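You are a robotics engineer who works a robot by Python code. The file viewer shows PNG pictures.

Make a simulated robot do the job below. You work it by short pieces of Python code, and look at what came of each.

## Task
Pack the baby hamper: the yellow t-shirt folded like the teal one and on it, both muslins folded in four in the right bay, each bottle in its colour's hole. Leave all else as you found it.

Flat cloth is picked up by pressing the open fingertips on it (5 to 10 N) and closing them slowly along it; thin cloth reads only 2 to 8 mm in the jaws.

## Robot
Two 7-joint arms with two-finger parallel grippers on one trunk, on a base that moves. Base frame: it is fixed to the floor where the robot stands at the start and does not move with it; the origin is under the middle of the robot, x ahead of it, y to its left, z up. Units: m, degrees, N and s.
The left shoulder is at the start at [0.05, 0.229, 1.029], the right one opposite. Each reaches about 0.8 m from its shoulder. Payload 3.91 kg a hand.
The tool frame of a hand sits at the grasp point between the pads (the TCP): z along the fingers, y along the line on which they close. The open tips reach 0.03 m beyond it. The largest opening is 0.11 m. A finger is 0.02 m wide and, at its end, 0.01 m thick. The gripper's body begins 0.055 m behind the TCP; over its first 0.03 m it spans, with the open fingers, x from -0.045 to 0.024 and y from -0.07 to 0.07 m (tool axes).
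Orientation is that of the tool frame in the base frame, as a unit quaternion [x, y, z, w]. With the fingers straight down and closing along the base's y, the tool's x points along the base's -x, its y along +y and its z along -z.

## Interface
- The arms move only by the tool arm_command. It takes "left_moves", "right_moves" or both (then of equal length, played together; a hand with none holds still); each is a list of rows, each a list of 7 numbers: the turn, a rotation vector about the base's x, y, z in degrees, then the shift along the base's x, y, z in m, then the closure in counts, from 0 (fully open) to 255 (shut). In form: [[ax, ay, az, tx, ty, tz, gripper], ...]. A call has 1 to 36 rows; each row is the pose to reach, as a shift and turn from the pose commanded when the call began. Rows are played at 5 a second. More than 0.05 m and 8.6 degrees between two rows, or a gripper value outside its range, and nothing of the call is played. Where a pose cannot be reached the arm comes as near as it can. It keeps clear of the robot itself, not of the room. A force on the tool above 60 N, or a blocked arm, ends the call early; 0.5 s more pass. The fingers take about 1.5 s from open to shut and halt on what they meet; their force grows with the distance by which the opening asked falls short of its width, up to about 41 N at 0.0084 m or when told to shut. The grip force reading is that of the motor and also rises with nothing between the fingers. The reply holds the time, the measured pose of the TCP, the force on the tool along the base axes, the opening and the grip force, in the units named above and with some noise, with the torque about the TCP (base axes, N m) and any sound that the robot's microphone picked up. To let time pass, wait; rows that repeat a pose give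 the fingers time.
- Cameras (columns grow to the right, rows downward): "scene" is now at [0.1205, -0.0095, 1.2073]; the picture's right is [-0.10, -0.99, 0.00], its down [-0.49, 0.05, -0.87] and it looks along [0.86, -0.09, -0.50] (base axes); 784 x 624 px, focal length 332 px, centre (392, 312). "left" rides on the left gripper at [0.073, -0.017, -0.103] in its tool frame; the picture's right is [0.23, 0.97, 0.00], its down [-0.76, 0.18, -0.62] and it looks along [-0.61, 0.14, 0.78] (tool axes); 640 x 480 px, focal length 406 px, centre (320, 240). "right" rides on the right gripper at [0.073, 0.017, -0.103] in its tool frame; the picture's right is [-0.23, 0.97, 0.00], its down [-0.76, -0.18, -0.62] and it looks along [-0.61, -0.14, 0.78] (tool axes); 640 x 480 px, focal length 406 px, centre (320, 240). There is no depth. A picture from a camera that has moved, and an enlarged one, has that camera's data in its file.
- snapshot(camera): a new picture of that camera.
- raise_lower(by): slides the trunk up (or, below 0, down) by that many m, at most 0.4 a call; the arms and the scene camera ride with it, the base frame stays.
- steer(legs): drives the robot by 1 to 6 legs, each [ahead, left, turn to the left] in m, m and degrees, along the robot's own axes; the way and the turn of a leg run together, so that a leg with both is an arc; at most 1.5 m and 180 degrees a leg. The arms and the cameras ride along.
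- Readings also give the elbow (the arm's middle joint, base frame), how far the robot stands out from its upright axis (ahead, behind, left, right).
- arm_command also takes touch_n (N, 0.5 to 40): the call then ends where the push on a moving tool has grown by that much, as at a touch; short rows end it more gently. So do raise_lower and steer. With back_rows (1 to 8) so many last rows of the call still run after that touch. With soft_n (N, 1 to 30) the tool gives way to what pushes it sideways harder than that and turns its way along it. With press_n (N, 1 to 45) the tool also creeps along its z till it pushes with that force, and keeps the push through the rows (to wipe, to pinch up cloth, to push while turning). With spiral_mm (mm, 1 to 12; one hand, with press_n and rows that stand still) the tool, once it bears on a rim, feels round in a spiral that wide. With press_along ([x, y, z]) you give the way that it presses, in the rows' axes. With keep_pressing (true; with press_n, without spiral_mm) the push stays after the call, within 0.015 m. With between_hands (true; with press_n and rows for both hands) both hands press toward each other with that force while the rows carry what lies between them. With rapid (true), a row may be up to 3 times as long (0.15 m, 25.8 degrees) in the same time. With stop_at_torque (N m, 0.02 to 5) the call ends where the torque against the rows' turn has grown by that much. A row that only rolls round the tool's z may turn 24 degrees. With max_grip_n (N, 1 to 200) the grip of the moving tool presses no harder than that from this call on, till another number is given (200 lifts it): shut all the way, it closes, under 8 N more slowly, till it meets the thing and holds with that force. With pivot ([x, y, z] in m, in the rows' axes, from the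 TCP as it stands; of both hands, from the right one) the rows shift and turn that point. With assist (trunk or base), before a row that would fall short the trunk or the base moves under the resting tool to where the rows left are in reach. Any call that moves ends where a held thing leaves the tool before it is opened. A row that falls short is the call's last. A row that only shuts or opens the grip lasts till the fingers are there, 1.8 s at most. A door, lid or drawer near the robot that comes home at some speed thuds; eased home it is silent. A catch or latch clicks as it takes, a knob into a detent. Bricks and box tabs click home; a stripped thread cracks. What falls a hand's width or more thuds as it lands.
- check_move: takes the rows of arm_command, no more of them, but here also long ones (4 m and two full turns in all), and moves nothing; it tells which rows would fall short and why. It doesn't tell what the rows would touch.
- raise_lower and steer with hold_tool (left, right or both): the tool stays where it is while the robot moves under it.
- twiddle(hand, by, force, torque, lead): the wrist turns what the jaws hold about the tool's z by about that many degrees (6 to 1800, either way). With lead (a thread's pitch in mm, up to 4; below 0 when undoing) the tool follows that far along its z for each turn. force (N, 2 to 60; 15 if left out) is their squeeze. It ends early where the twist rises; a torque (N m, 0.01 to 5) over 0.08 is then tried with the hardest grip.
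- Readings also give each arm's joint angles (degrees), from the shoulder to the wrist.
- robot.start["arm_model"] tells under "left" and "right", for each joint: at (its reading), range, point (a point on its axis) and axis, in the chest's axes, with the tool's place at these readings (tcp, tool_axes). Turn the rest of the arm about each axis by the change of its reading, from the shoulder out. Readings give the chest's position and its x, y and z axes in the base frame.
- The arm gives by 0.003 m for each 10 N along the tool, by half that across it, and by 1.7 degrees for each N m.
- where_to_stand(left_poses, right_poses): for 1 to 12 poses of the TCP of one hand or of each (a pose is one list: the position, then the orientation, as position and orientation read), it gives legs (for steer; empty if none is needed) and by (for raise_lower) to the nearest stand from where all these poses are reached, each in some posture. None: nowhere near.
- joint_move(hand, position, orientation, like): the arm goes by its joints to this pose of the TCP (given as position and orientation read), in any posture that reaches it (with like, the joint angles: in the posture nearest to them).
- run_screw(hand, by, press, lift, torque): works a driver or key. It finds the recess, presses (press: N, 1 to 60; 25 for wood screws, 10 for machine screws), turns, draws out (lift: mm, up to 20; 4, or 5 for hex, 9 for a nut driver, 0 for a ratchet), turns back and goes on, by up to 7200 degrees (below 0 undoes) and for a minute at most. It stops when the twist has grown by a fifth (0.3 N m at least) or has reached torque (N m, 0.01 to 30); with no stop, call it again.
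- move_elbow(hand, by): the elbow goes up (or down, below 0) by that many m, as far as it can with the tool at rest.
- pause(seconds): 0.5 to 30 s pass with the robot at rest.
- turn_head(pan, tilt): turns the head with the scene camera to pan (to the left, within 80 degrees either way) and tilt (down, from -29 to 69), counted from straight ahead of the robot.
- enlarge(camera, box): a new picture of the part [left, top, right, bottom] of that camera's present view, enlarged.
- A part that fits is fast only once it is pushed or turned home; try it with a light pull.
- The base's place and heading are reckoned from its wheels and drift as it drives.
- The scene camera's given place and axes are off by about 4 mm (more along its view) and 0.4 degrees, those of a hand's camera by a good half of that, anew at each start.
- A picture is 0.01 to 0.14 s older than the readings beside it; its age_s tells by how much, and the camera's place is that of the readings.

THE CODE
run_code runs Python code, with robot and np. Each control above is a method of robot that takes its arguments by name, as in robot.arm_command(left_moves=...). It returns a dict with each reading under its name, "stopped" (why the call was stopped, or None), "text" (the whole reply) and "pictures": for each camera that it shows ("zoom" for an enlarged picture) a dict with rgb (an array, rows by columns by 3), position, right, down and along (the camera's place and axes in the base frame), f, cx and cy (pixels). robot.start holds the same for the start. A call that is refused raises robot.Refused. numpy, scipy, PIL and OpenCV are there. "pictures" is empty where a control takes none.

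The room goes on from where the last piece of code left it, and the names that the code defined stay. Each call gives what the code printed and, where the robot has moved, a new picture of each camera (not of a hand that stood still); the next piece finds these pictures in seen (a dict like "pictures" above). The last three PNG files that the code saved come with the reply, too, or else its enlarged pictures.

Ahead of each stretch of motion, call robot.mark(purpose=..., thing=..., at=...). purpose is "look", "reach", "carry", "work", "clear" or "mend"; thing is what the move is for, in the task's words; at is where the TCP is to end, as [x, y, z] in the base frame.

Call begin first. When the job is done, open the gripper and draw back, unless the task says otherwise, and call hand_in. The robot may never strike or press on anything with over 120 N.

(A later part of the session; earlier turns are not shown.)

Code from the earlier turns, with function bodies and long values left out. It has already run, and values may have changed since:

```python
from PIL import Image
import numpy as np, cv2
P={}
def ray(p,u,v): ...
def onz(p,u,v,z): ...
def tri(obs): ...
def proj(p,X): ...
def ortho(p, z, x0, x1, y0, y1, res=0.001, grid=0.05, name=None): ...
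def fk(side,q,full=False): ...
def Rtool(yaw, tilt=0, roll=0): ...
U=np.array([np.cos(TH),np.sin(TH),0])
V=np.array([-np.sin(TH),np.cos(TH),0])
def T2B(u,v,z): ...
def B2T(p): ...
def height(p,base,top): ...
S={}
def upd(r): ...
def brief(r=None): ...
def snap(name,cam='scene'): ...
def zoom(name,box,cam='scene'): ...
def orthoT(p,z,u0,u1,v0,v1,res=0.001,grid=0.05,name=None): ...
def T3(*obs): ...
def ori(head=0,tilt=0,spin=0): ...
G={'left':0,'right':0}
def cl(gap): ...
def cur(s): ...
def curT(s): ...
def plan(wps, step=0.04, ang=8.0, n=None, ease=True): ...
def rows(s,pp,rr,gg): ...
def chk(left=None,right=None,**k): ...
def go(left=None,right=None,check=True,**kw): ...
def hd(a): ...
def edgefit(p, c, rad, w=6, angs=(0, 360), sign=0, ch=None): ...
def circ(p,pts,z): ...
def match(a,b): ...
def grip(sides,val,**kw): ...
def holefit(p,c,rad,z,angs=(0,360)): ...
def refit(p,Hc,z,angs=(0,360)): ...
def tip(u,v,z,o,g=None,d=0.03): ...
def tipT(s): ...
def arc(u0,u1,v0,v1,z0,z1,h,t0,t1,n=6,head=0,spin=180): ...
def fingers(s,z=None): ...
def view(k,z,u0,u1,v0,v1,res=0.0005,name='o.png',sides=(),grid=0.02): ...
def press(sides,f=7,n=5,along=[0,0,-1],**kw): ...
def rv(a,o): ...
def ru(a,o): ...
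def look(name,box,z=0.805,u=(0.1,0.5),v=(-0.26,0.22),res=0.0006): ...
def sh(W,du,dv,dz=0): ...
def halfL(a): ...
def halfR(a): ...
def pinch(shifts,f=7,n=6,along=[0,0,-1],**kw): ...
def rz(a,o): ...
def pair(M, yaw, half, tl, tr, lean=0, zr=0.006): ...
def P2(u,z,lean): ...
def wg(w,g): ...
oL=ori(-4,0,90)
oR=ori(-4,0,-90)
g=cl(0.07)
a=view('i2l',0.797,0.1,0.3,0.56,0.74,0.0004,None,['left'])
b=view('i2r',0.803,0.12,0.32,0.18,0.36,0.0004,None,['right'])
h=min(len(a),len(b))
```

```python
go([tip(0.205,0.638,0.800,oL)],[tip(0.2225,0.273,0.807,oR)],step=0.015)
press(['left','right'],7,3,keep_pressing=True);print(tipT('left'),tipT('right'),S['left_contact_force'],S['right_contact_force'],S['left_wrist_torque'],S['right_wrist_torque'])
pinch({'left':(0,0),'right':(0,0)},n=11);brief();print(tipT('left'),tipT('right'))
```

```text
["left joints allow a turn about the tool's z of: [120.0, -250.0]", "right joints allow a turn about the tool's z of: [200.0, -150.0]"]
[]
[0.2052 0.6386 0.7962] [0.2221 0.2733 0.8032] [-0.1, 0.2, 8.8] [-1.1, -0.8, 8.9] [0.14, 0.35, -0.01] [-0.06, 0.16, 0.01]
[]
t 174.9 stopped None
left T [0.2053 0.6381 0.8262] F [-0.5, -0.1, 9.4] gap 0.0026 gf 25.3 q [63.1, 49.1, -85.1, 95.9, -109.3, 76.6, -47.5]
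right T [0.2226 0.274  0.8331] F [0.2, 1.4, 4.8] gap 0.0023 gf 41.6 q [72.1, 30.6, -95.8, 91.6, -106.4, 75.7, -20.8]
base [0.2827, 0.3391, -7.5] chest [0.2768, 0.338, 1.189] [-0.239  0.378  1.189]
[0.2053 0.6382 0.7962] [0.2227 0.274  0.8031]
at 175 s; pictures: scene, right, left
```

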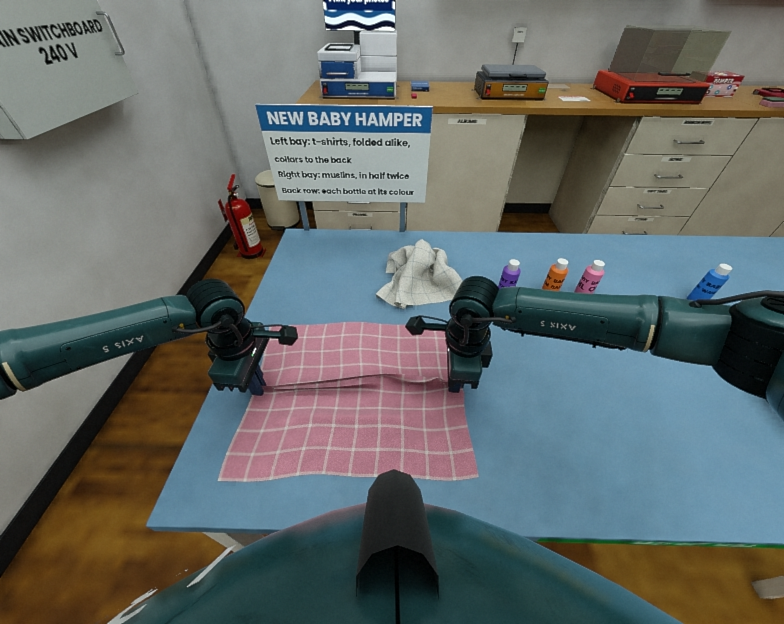

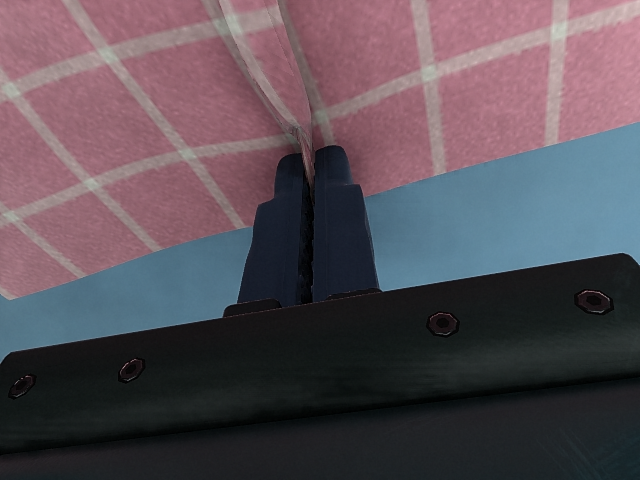

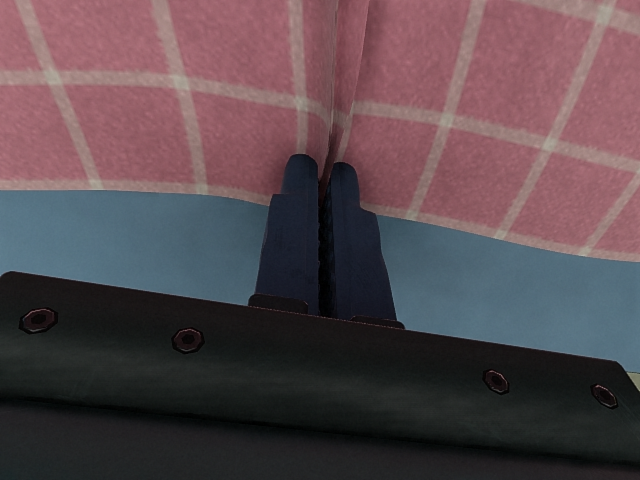

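```python
P['i3']=seen['scene']
for n,uv in dict(NL=(218,480),NR=(479,478),FL=(273,324),FR=(445,324)).items(): print(n,B2T(onz(P['i3'],*uv,0.798)))
go([tip(0.205,0.640,0.90,oL),tip(0.215,0.635,0.985,oL),tip(0.31,0.575,1.0,ori(0,0,90))],[tip(0.2225,0.272,0.905,oR),tip(0.232,0.266,0.991,oR),tip(0.31,0.205,1.006,ori(0,0,-90))],step=0.035);brief()
zoom('i4z',[240,220,560,470]);
```

```text
NL [0.0418 0.6557 0.798 ]
NR [0.0572 0.2528 0.798 ]
FL [0.37   0.6643 0.798 ]
FR [0.382  0.2789 0.798 ]
["left joints allow a turn about the tool's z of: [120.0, -220.0]", "right joints allow a turn about the tool's z of: [210.0, -120.0]"]
t 177.6 stopped None
left T [0.3093 0.5746 1.0271] F [-0.1, -2.5, 0.5] gap 0.0026 gf 25.2 q [84.9, 30.5, -76.0, 75.2, -97.0, 99.8, -48.5]
right T [0.31   0.2049 1.0328] F [0.3, 2.3, 0.1] gap 0.0021 gf 40.6 q [90.3, 34.0, -84.2, 78.8, -90.8, 96.2, -43.2]
base [0.2827, 0.3391, -7.5] chest [0.2776, 0.3383, 1.1889] [-0.239  0.379  1.189]
at 178 s; pictures: scene, right, left, 310_zoom.png
```

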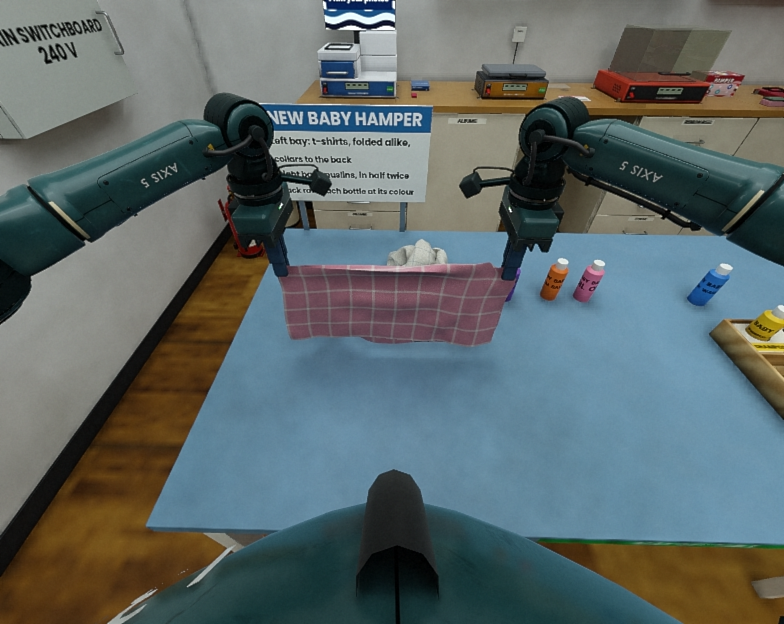

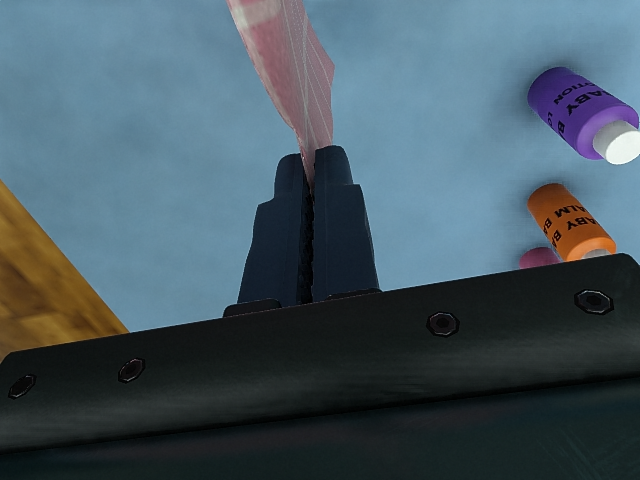

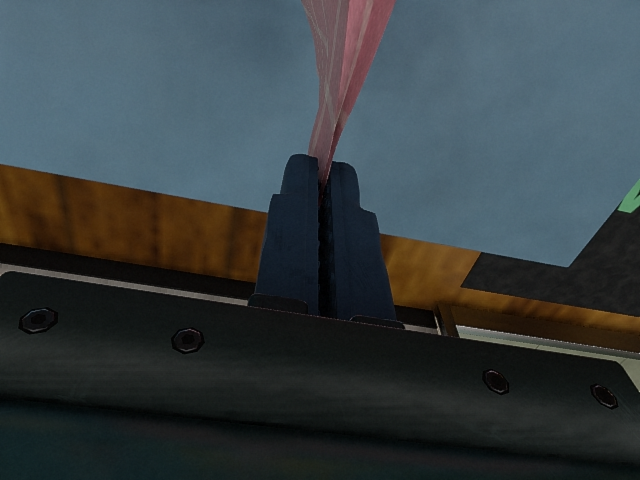

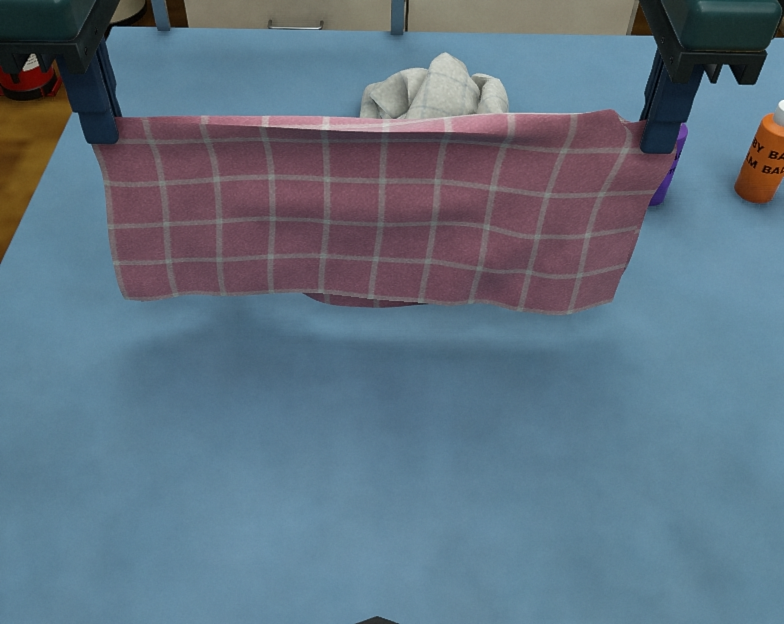

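```python
def two(u,z,lean,vl,vr,g=None,zr=0.006,spl=0):
    return tip(u,vl,z,ru(-spl,ori(0,lean,90)),g),tip(u,vr,z+zr,ru(spl,ori(0,lean,-90)),g)
def go2(seq,**k): return go([s[0] for s in seq],[s[1] for s in seq],**k)
vl,vr=0.573,0.207
for ln in [38,32,26,20]:
    seq=[two(0.335,0.978,0,vl,vr),two(0.31,0.957,4,vl,vr),two(0.255,0.93,12,vl,vr),two(0.185,0.87,ln*0.65,vl,vr),two(0.14,0.826,ln*0.9,vl,vr),two(0.124,0.811,ln,vl,vr)]
    try: go2(seq,step=0.03);print(ln);break
    except RuntimeError as e: print(ln,str(e)[:150])
brief()
look('i5z',[220,300,560,500],z=0.8,u=(0.0,0.4),v=(0.1,0.68),res=0.0007)
```

```text
38 N=13 left hand would fall short: row 12, 13 (row 12: joint 5 at its end (1 is at the shoulder); short by 0.009 m and 1.0 degrees; another posture of t
["left joints allow a turn about the tool's z of: [200.0, -170.0]", "right joints allow a turn about the tool's z of: [160.0, -210.0]"]
32
t 182.4 stopped None
left T [0.1086 0.5736 0.8355] F [0.0, -1.6, 1.4] gap 0.0026 gf 25.3 q [60.8, 55.0, -105.4, 132.6, -163.2, 73.7, 3.2]
right T [0.1077 0.2066 0.8425] F [1.0, 0.6, -0.2] gap 0.0021 gf 40.9 q [61.3, 53.5, -106.6, 135.1, -163.8, 79.1, 8.1]
base [0.2827, 0.3391, -7.5] chest [0.2777, 0.3382, 1.1886] [-0.239  0.379  1.189]
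at 183 s; pictures: scene, right, left, z.png, o1.png
```

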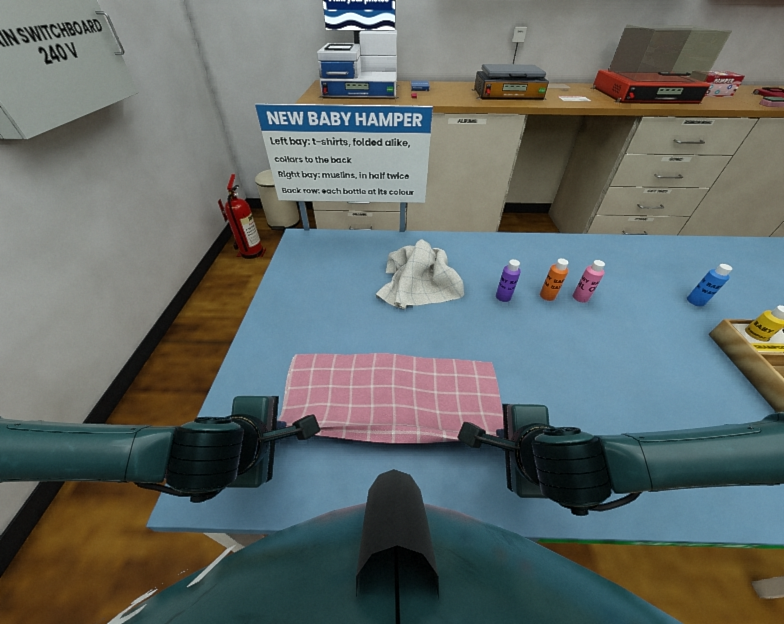

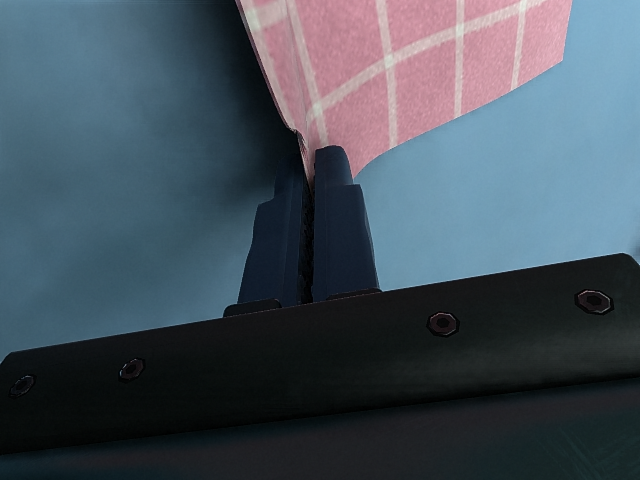

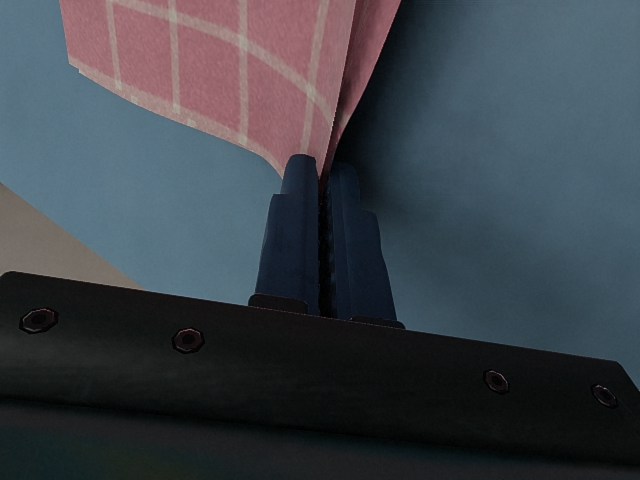

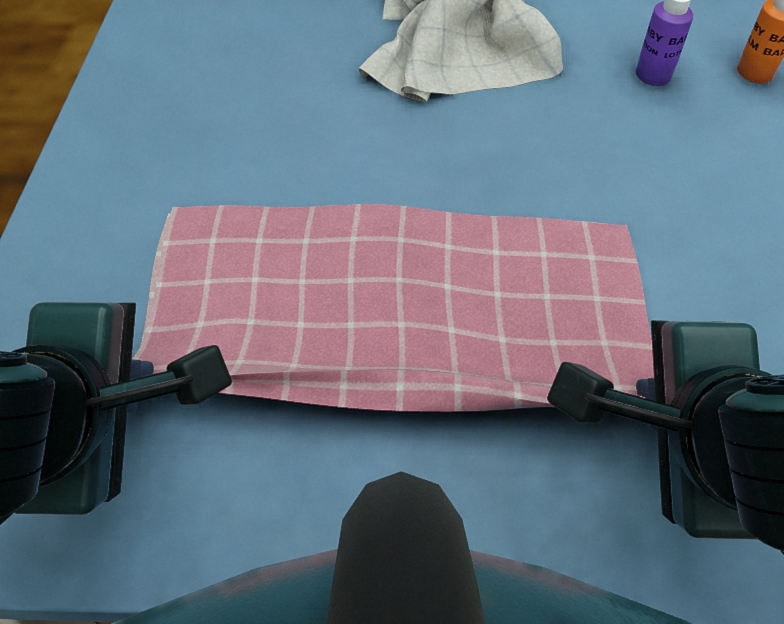

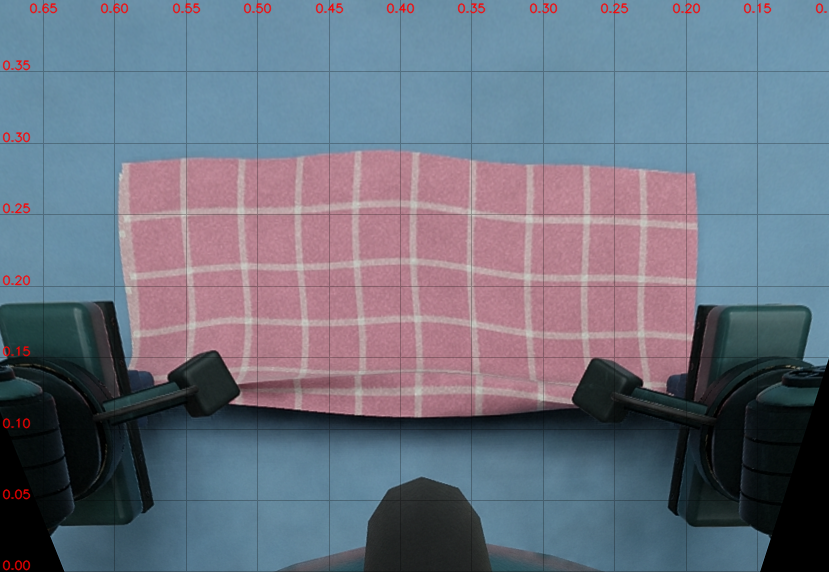

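```python
robot.mark(purpose='clear',thing='pink muslin',at=T2B(0.07,0.21,0.88).tolist())
g=cl(0.014)
seq=[two(0.122,0.812,31,vl,vr,g),two(0.10,0.811,22,vl,vr,g),two(0.078,0.812,14,vl,vr,g),two(0.075,0.86,8,vl,vr,cl(0.025))]
go2(seq,step=0.03)
robot.mark(purpose='reach',thing='pink muslin',at=T2B(0.11,0.393,0.83).tolist())
oL=ori(0,-12,0);oR=ori(0,14,180);g=cl(0.07)
go([tip(0.20,0.50,0.89,ori(0,-4,45),cl(0.05)),tip(0.272,0.393,0.835,oL,g)],[tip(0.09,0.28,0.89,ori(0,10,-135),cl(0.05)),tip(0.115,0.393,0.84,oR,g)]);brief()
snap('j0l','left');snap('j0r','right');snap('j0')
a=view('j0l',0.799,0.06,0.32,0.3,0.5,0.0004,None,['left']);b=view('j0r',0.804,0.06,0.32,0.3,0.5,0.0004,None,['right'])
h=min(len(a),len(b));Image.fromarray(np.hstack([a[:h],b[:h]])).save('o.png')
view('j0',0.80,0.0,0.4,0.1,0.68,0.0007,'o1.png',grid=0.05);
```

```text
["left joints allow a turn about the tool's z of: [180.0, -190.0]", "right joints allow a turn about the tool's z of: [200.0, -190.0]"]
["left joints allow a turn about the tool's z of: [30.0, -300.0]", "right joints allow a turn about the tool's z of: [100.0, -300.0]"]
t 187.8 stopped None
left T [0.2771 0.3933 0.8644] F [0.4, 0.0, -0.1] gap 0.0692 gf 0.0 q [76.3, -0.1, -93.6, 48.6, -89.4, 86.5, -133.1]
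right T [0.1075 0.393  0.869 ] F [0.4, -0.4, 0.3] gap 0.0692 gf 0.0 q [59.2, 15.9, -87.7, 113.4, -133.8, 97.2, 95.5]
base [0.2827, 0.3391, -7.5] chest [0.2776, 0.3384, 1.1884] [-0.239  0.379  1.188]
at 188 s; pictures: scene, right, left, o.png, o1.png
```

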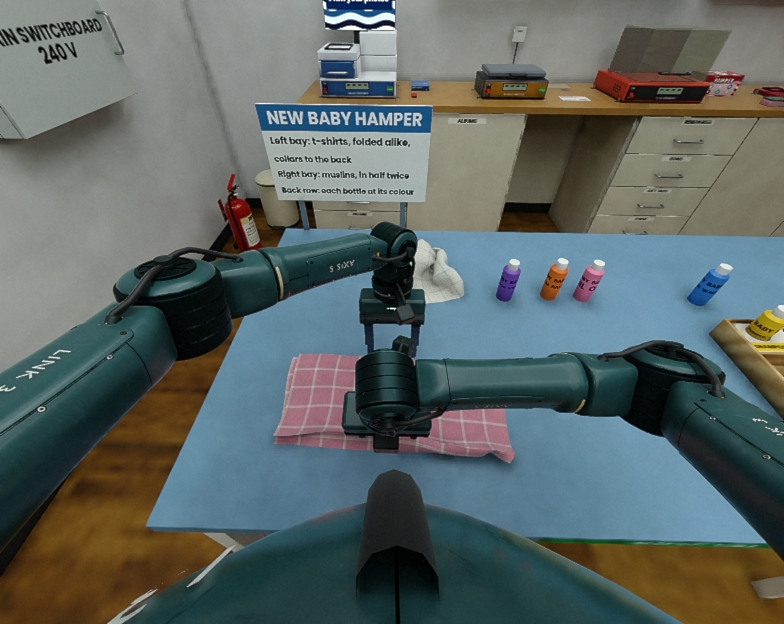

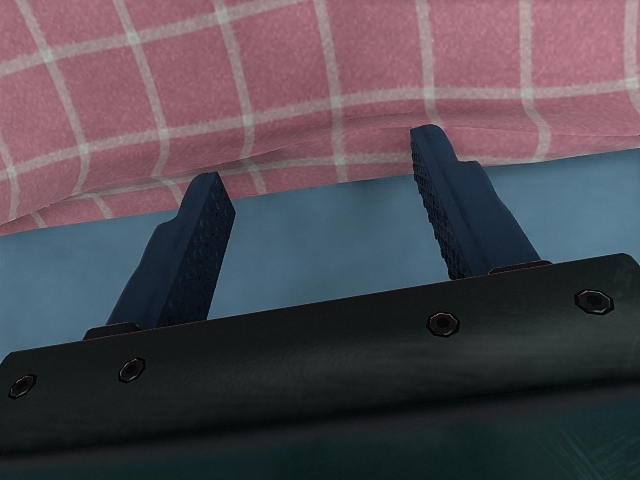

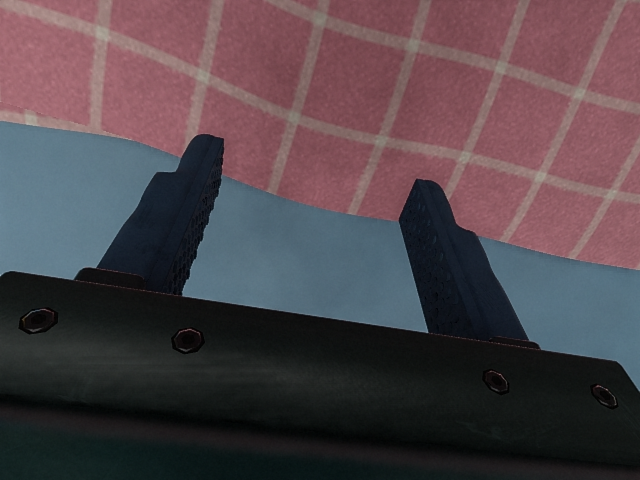

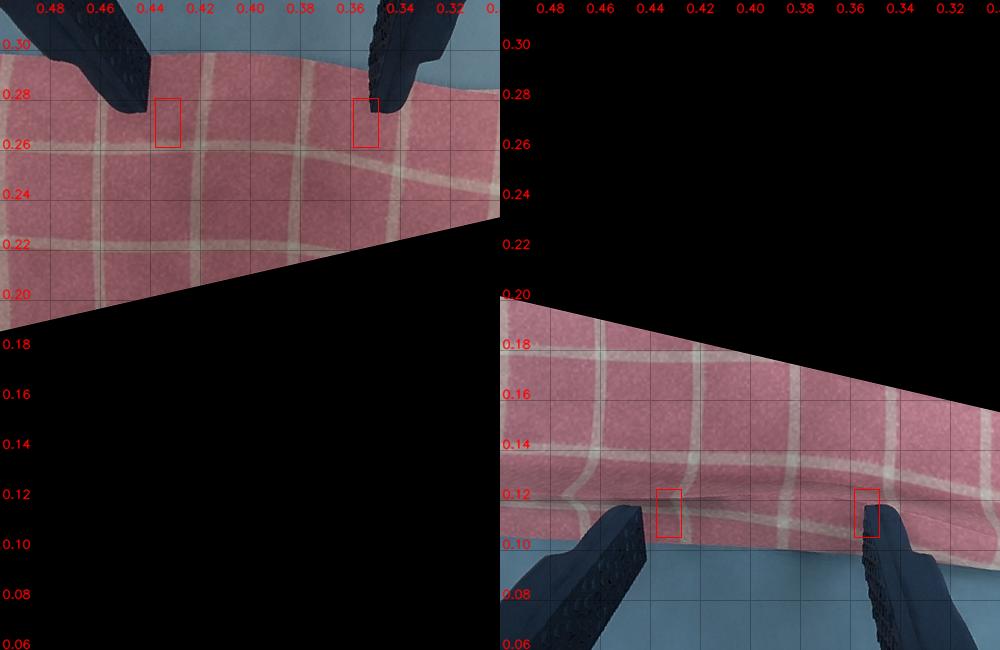

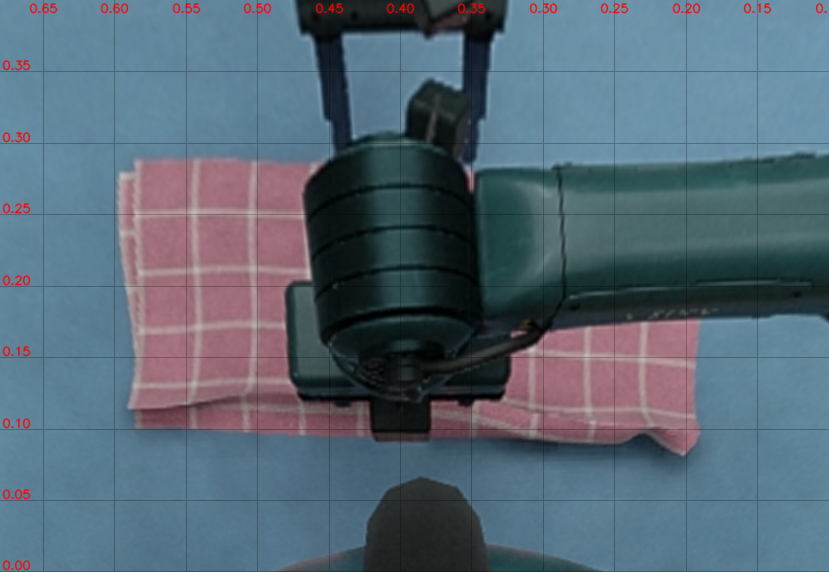

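```python
t0={s:np.array(S[s+'_wrist_torque']) for s in ('left','right')}
go([tip(0.267,0.386,0.806,oL)],[tip(0.121,0.388,0.813,oR)],step=0.015)
press(['left','right'],8,5,keep_pressing=True)
def bal(s):
    p,r=cur(s);return float((np.array(S[s+'_wrist_torque'])-t0[s])@r.apply([1,0,0]))
print(tipT('left'),tipT('right'),S['left_contact_force'],S['right_contact_force'],bal('left'),bal('right'))
```

```text
["left joints allow a turn about the tool's z of: [30.0, -300.0]", "right joints allow a turn about the tool's z of: [100.0, -300.0]"]
[]
[0.2677 0.386  0.8001] [0.121  0.3883 0.8062] [-0.7, 0.2, 7.9] [0.9, -0.8, 5.1] -0.2589349854489814 -0.07021799671178702
at 190 s; pictures: scene, right, left
```

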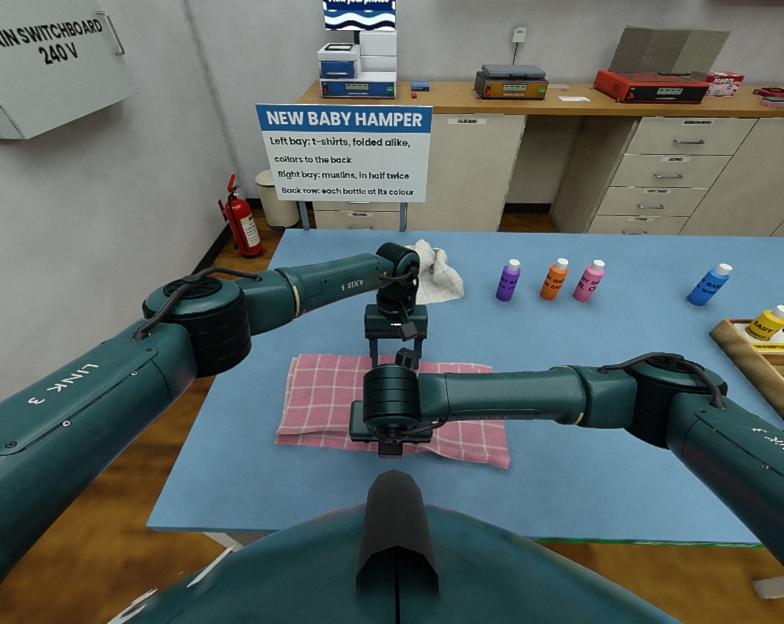

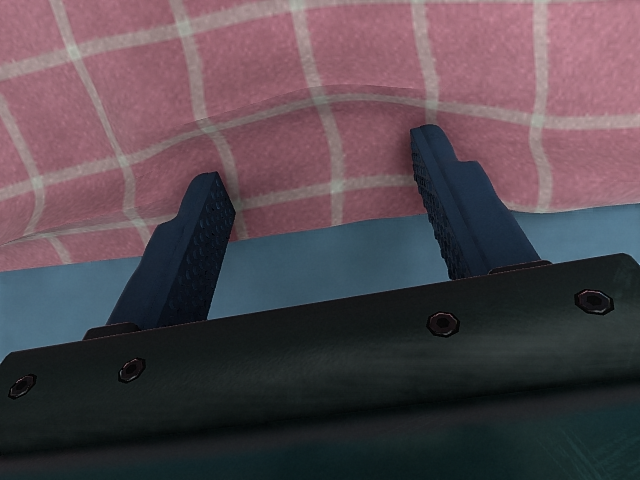

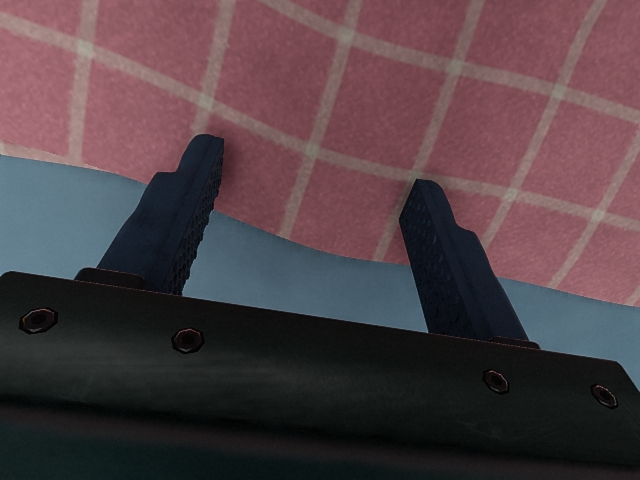

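```python
def pinch(shifts,f=8,n=10,along=[0,0,-1],level=True,**kw):
    mv={}
    for s,sh_ in shifts.items():
        d=sh_[0]*U+sh_[1]*V;g1=cl(0.008)
        rot=cur(s)[1].apply([1,0,0])*(np.clip(bal(s)*2.0,-0.9,0.9) if level else 0)
        rw=[[*map(float,rot),0,0,0,float(G[s])]]*(2 if level else 0)
        rw+=[[*map(float,rot),*[float(x) for x in d*min(1,k/n)],float(G[s]+(g1-G[s])*k/(n-1)) if k<n else 255.0] for k in range(1,n+3)]
        mv[s+'_moves']=rw
    r=upd(robot.arm_command(**mv,press_n=f,press_along=along,**kw))
    for s in shifts:G[s]=255
    print([l for l in r['text'].split('\n') if not l.startswith(('time','left_','right_','trunk','robot x','stands','chest','head','left joints','right joints'))])
    return r
robot.mark(purpose='work',thing='pink muslin',at=T2B(0.2,0.3,1.05).tolist())
pinch({'left':(0,0),'right':(0,0)},n=11);brief();print(tipT('left'),tipT('right'))
```

```text
[]
t 200.5 stopped None
left T [0.2746 0.3862 0.8291] F [0.2, 0.9, 7.0] gap 0.0031 gf 12.8 q [72.8, -3.9, -95.0, 41.4, -90.4, 83.9, -136.2]
right T [0.1138 0.3888 0.8354] F [0.2, -0.2, 9.0] gap 0.0036 gf 11.7 q [56.6, 17.0, -90.1, 109.9, -137.8, 92.2, 93.7]
base [0.2827, 0.3391, -7.5] chest [0.2765, 0.3384, 1.1885] [-0.24   0.379  1.188]
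[0.2683 0.3864 0.7998] [0.1213 0.3889 0.8064]
at 201 s; pictures: scene, right, left
```

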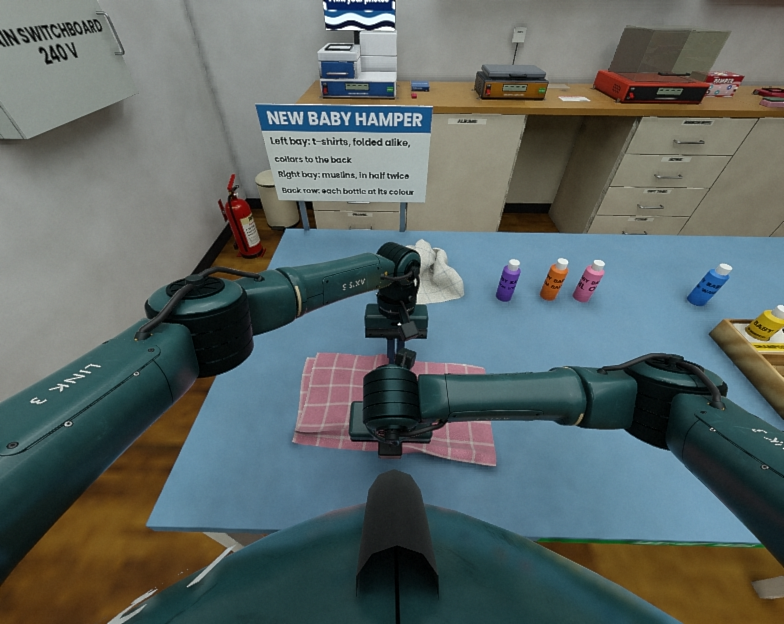

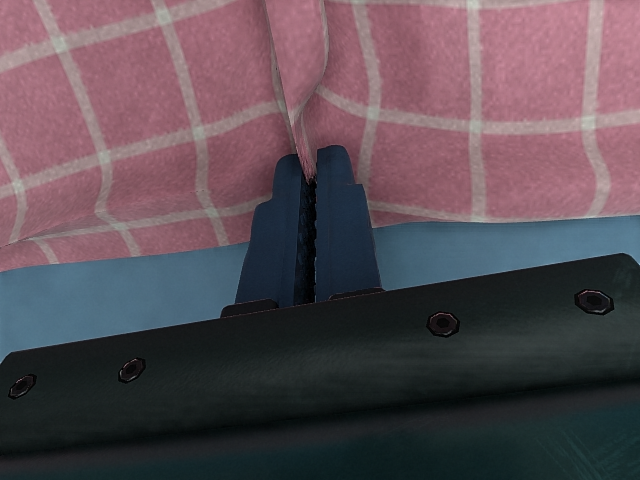

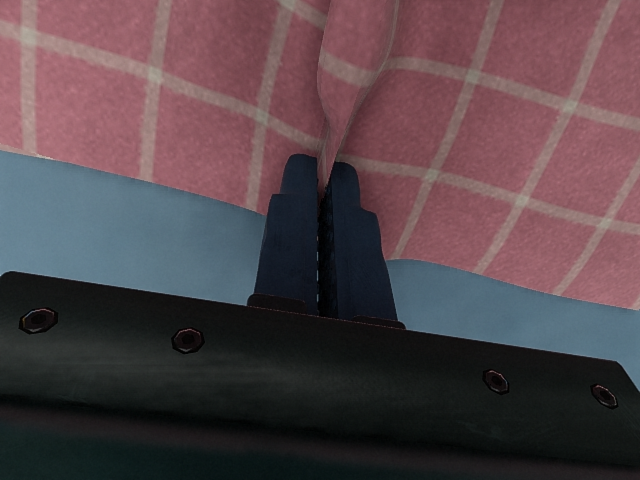

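```python
go([tip(0.269,0.386,0.87,oL)],[tip(0.121,0.389,0.876,oR)],step=0.025);brief()
zoom('j2z',[270,310,520,490]);
```

```text
["left joints allow a turn about the tool's z of: [40.0, -300.0]", "right joints allow a turn about the tool's z of: [90.0, -290.0]"]
t 201.9 stopped None
left T [0.2748 0.3859 0.8953] F [-0.9, -0.2, -0.2] gap 0.0031 gf 12.6 q [79.1, 0.5, -92.3, 51.7, -88.0, 89.1, -130.7]
right T [0.1137 0.3881 0.9022] F [1.5, -0.5, 0.3] gap 0.0034 gf 11.3 q [61.7, 16.3, -83.9, 115.5, -129.6, 100.8, 94.7]
base [0.2827, 0.3391, -7.5] chest [0.2777, 0.3382, 1.1884] [-0.239  0.379  1.188]
at 202 s; pictures: scene, right, left, 333_zoom.png
```

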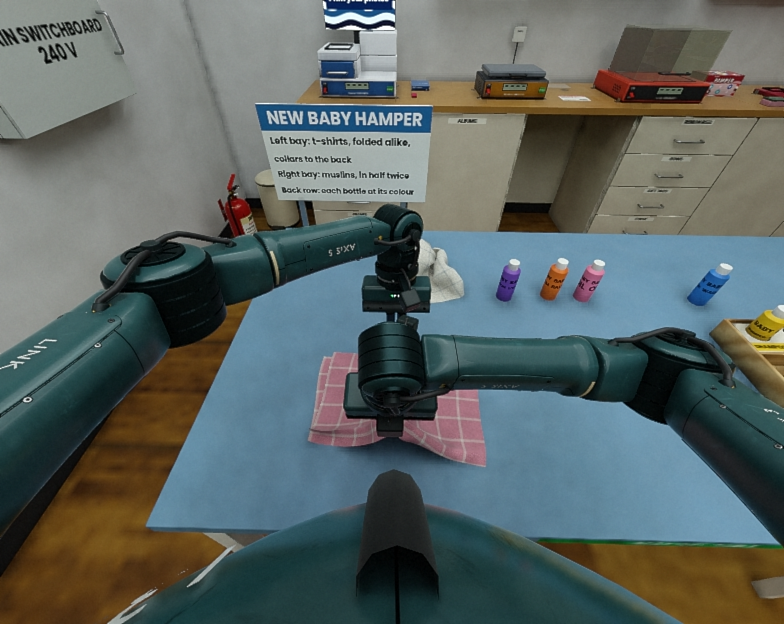

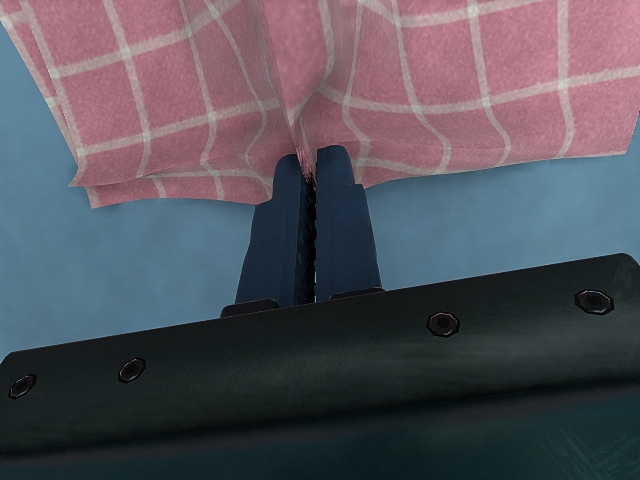

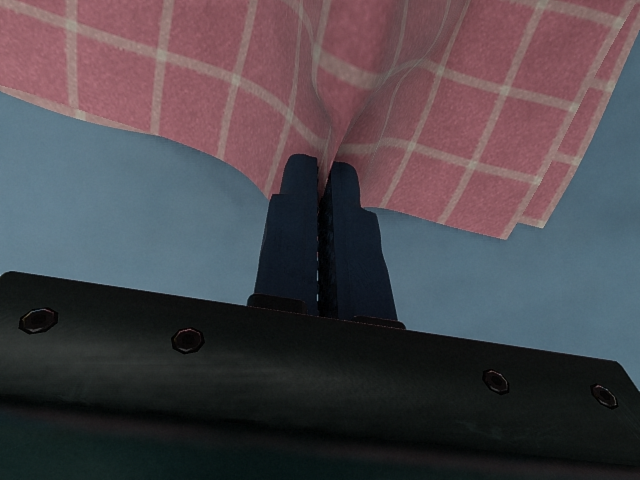

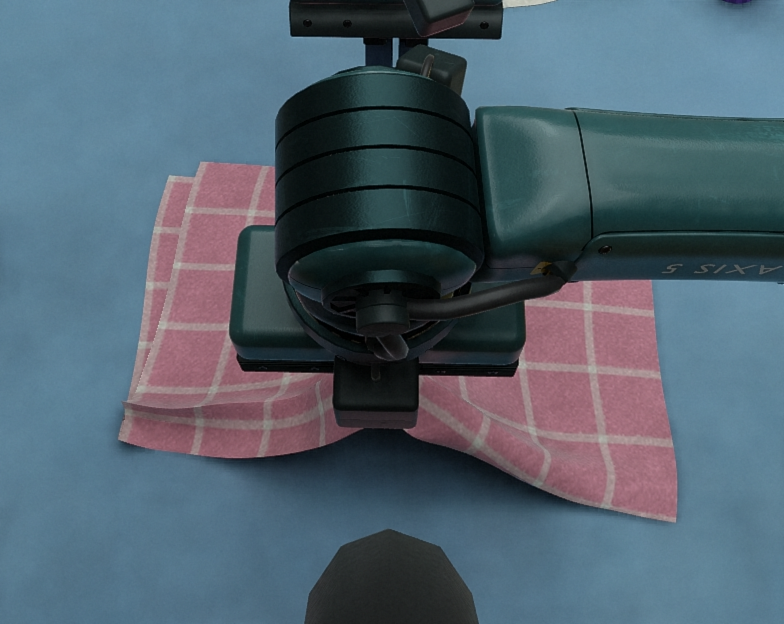

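```python
def pair2(M,yaw,half,lean=0,tl=-12,tr=14,zr=0.006,g=None):
    d=hd(yaw);M=np.array(M,float);a=M+half*d;b=M-half*d
    return tip(a[0],a[1],a[2],rz(yaw,ru(lean,ori(0,tl,0))),g),tip(b[0],b[1],b[2]+zr,rz(yaw,ru(lean,ori(0,tr,180))),g)
hf=0.074
robot.mark(purpose='carry',thing='pink muslin',at=T2B(0.08,-0.72,0.85).tolist())
go2([pair2((0.195,0.3875,0.96),0,hf),pair2((0.195,0.38,1.02),15,hf),pair2((0.19,0.33,1.05),55,hf),pair2((0.19,0.27,1.05),90,hf)],step=0.035,ang=7);brief()
zoom('j3z',[360,230,620,440]);
```

```text
["left joints allow a turn about the tool's z of: [160.0, -230.0]", "right joints allow a turn about the tool's z of: [200.0, -140.0]"]
t 205.9 stopped None
left T [0.1903 0.3497 1.0788] F [0.5, -1.7, 0.2] gap 0.0031 gf 11.9 q [96.4, 14.4, -84.4, 92.8, -81.0, 85.1, -12.4]
right T [0.1902 0.1891 1.0844] F [0.2, 0.9, 0.4] gap 0.0034 gf 10.9 q [82.0, 54.3, -65.1, 110.6, -80.5, 96.9, -30.9]
base [0.2827, 0.3391, -7.5] chest [0.2778, 0.338, 1.1908] [-0.238  0.378  1.191]
at 207 s; pictures: scene, right, left, 337_zoom.png
```

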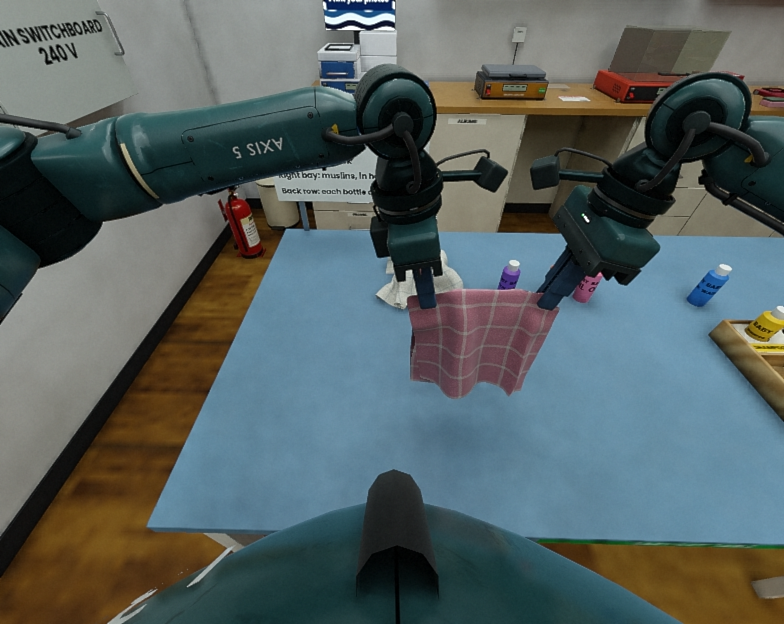

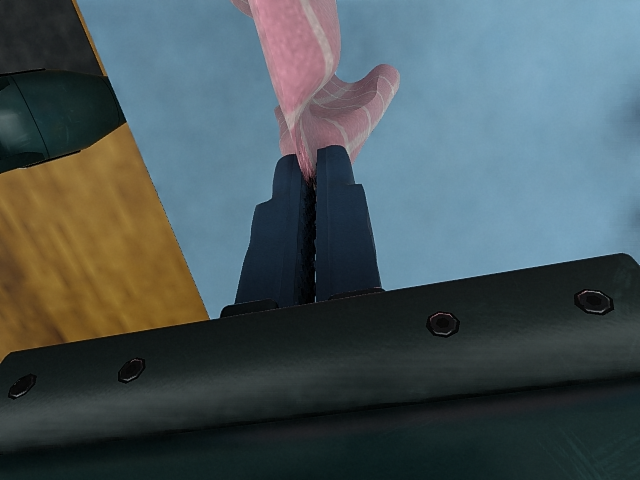

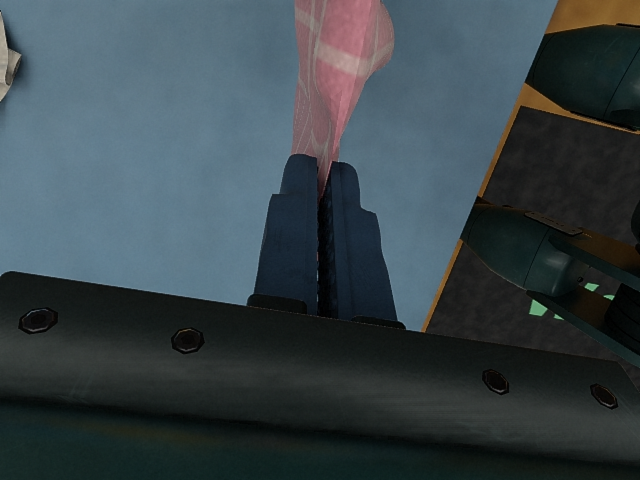

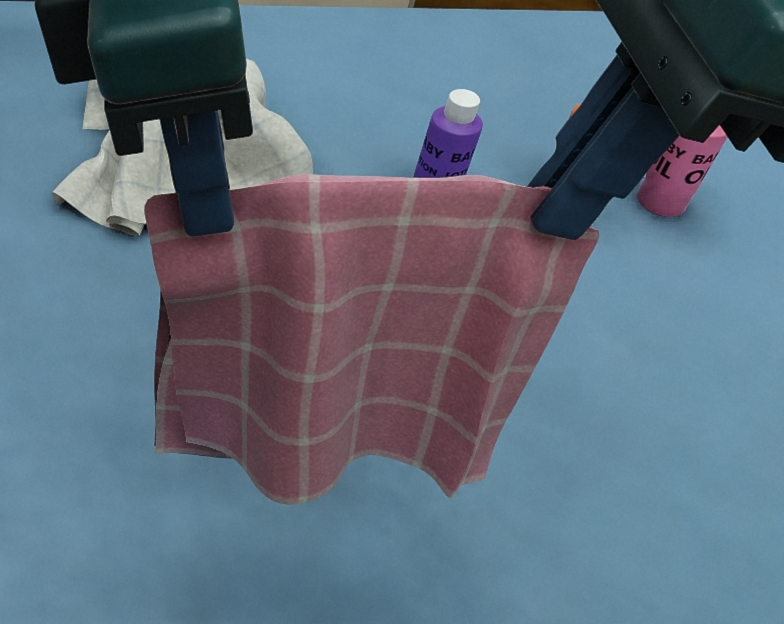

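```python
def drive_to(u,v,head=0):
    c=B2T(S['chest position']);ax=np.array(S['chest axes'][0]);h=np.degrees(np.arctan2(ax@V,ax@U))
    turn=head-h;a=np.radians(h+turn/2);d=np.array([u-c[0],v-c[1]])
    leg=[float(d@[np.cos(a),np.sin(a)]),float(d@[-np.sin(a),np.cos(a)]),float(turn)]
    print('leg',np.round(leg,3));return upd(robot.steer(legs=[leg]))
drive_to(-0.27,-0.46);brief()
snap('k0');snap('k0l','left');snap('k0r','right')
view('k0',0.845,-0.05,0.45,-0.85,-0.25,0.0008,'o1.png',grid=0.05);
```

```text
leg [-0.044 -0.838 -1.709]
t 215.2 stopped None
left T [ 0.1507 -0.5167  1.0796] F [0.5, -1.6, 0.2] gap 0.0031 gf 12.0 q [96.4, 14.4, -84.3, 92.8, -80.9, 85.2, -12.5]
right T [ 0.1454 -0.677   1.0842] F [0.2, 1.0, 0.4] gap 0.0034 gf 11.3 q [82.0, 54.3, -65.2, 110.7, -80.6, 96.9, -30.8]
base [0.1014, -0.4972, -9.3] chest [0.1021, -0.4966, 1.1908] [-0.277 -0.474  1.191]
at 216 s; pictures: scene, right, left, o1.png
```

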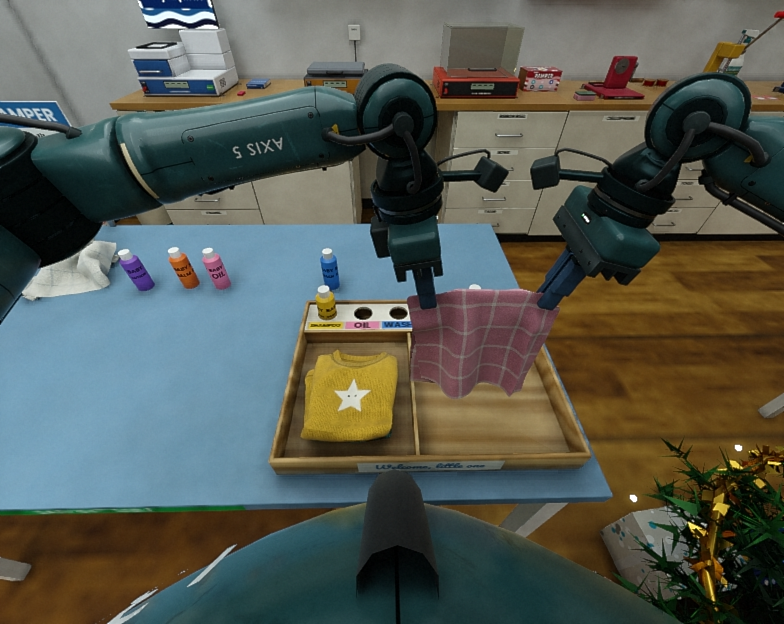

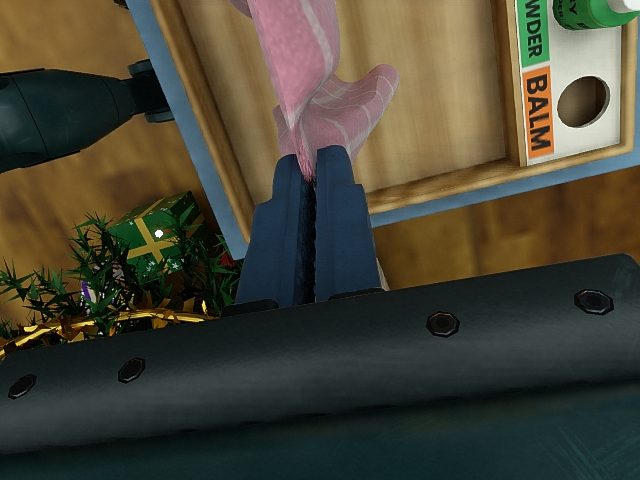

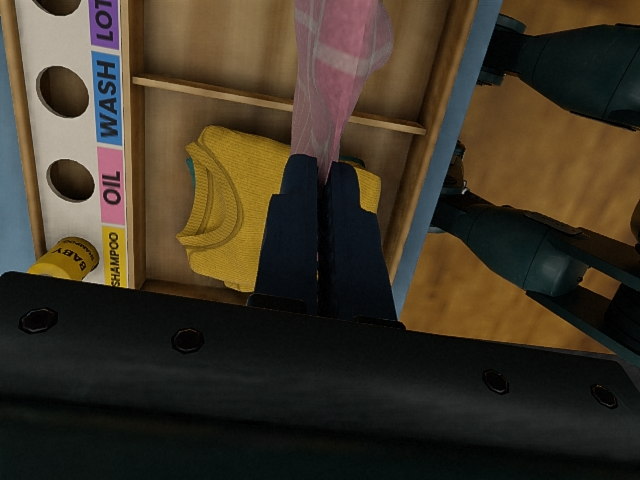

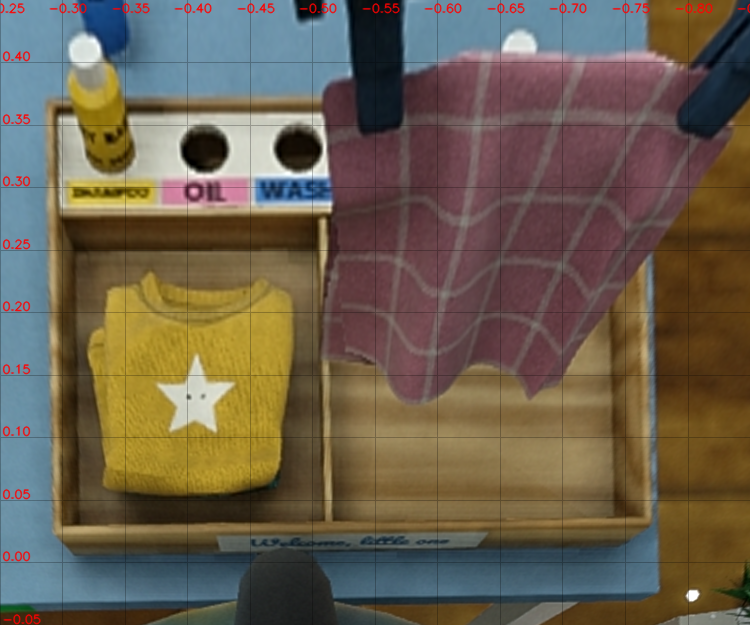

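```python
vc=-0.641;hf=0.0735
def B2(u,z,lean,g=None): return pair2((u,vc,z),90,hf,-lean,g=g)
for ln in [25,20,15]:
    seq=[B2(0.235,1.04,0),B2(0.266,1.005,0),B2(0.245,0.970,4),B2(0.195,0.935,10),B2(0.138,0.875,ln*0.7),B2(0.103,0.835,ln*0.9),B2(0.09,0.820,ln)]
    try: go2(seq,step=0.03);print(ln);break
    except RuntimeError as e: print(ln,str(e)[:150])
brief()
look('k1z',[390,310,610,490],z=0.812,u=(0.0,0.33),v=(-0.8,-0.48),res=0.0005)
```

```text
["left joints allow a turn about the tool's z of: [230.0, -180.0]", "right joints allow a turn about the tool's z of: [270.0, -150.0]"]
25
t 219.1 stopped None
left T [ 0.0772 -0.5623  0.8468] F [0.3, -2.0, 1.2] gap 0.0031 gf 12.5 q [77.1, 3.2, -112.7, 106.5, -139.1, 70.3, 26.0]
right T [ 0.0774 -0.7223  0.8526] F [1.0, 0.8, 0.6] gap 0.0034 gf 11.1 q [41.9, 75.9, -77.8, 130.6, -139.8, 47.6, -25.6]
base [0.1014, -0.4973, -9.3] chest [0.102, -0.4969, 1.1909] [-0.277 -0.474  1.191]
at 219 s; pictures: scene, right, left, z.png, o1.png
```

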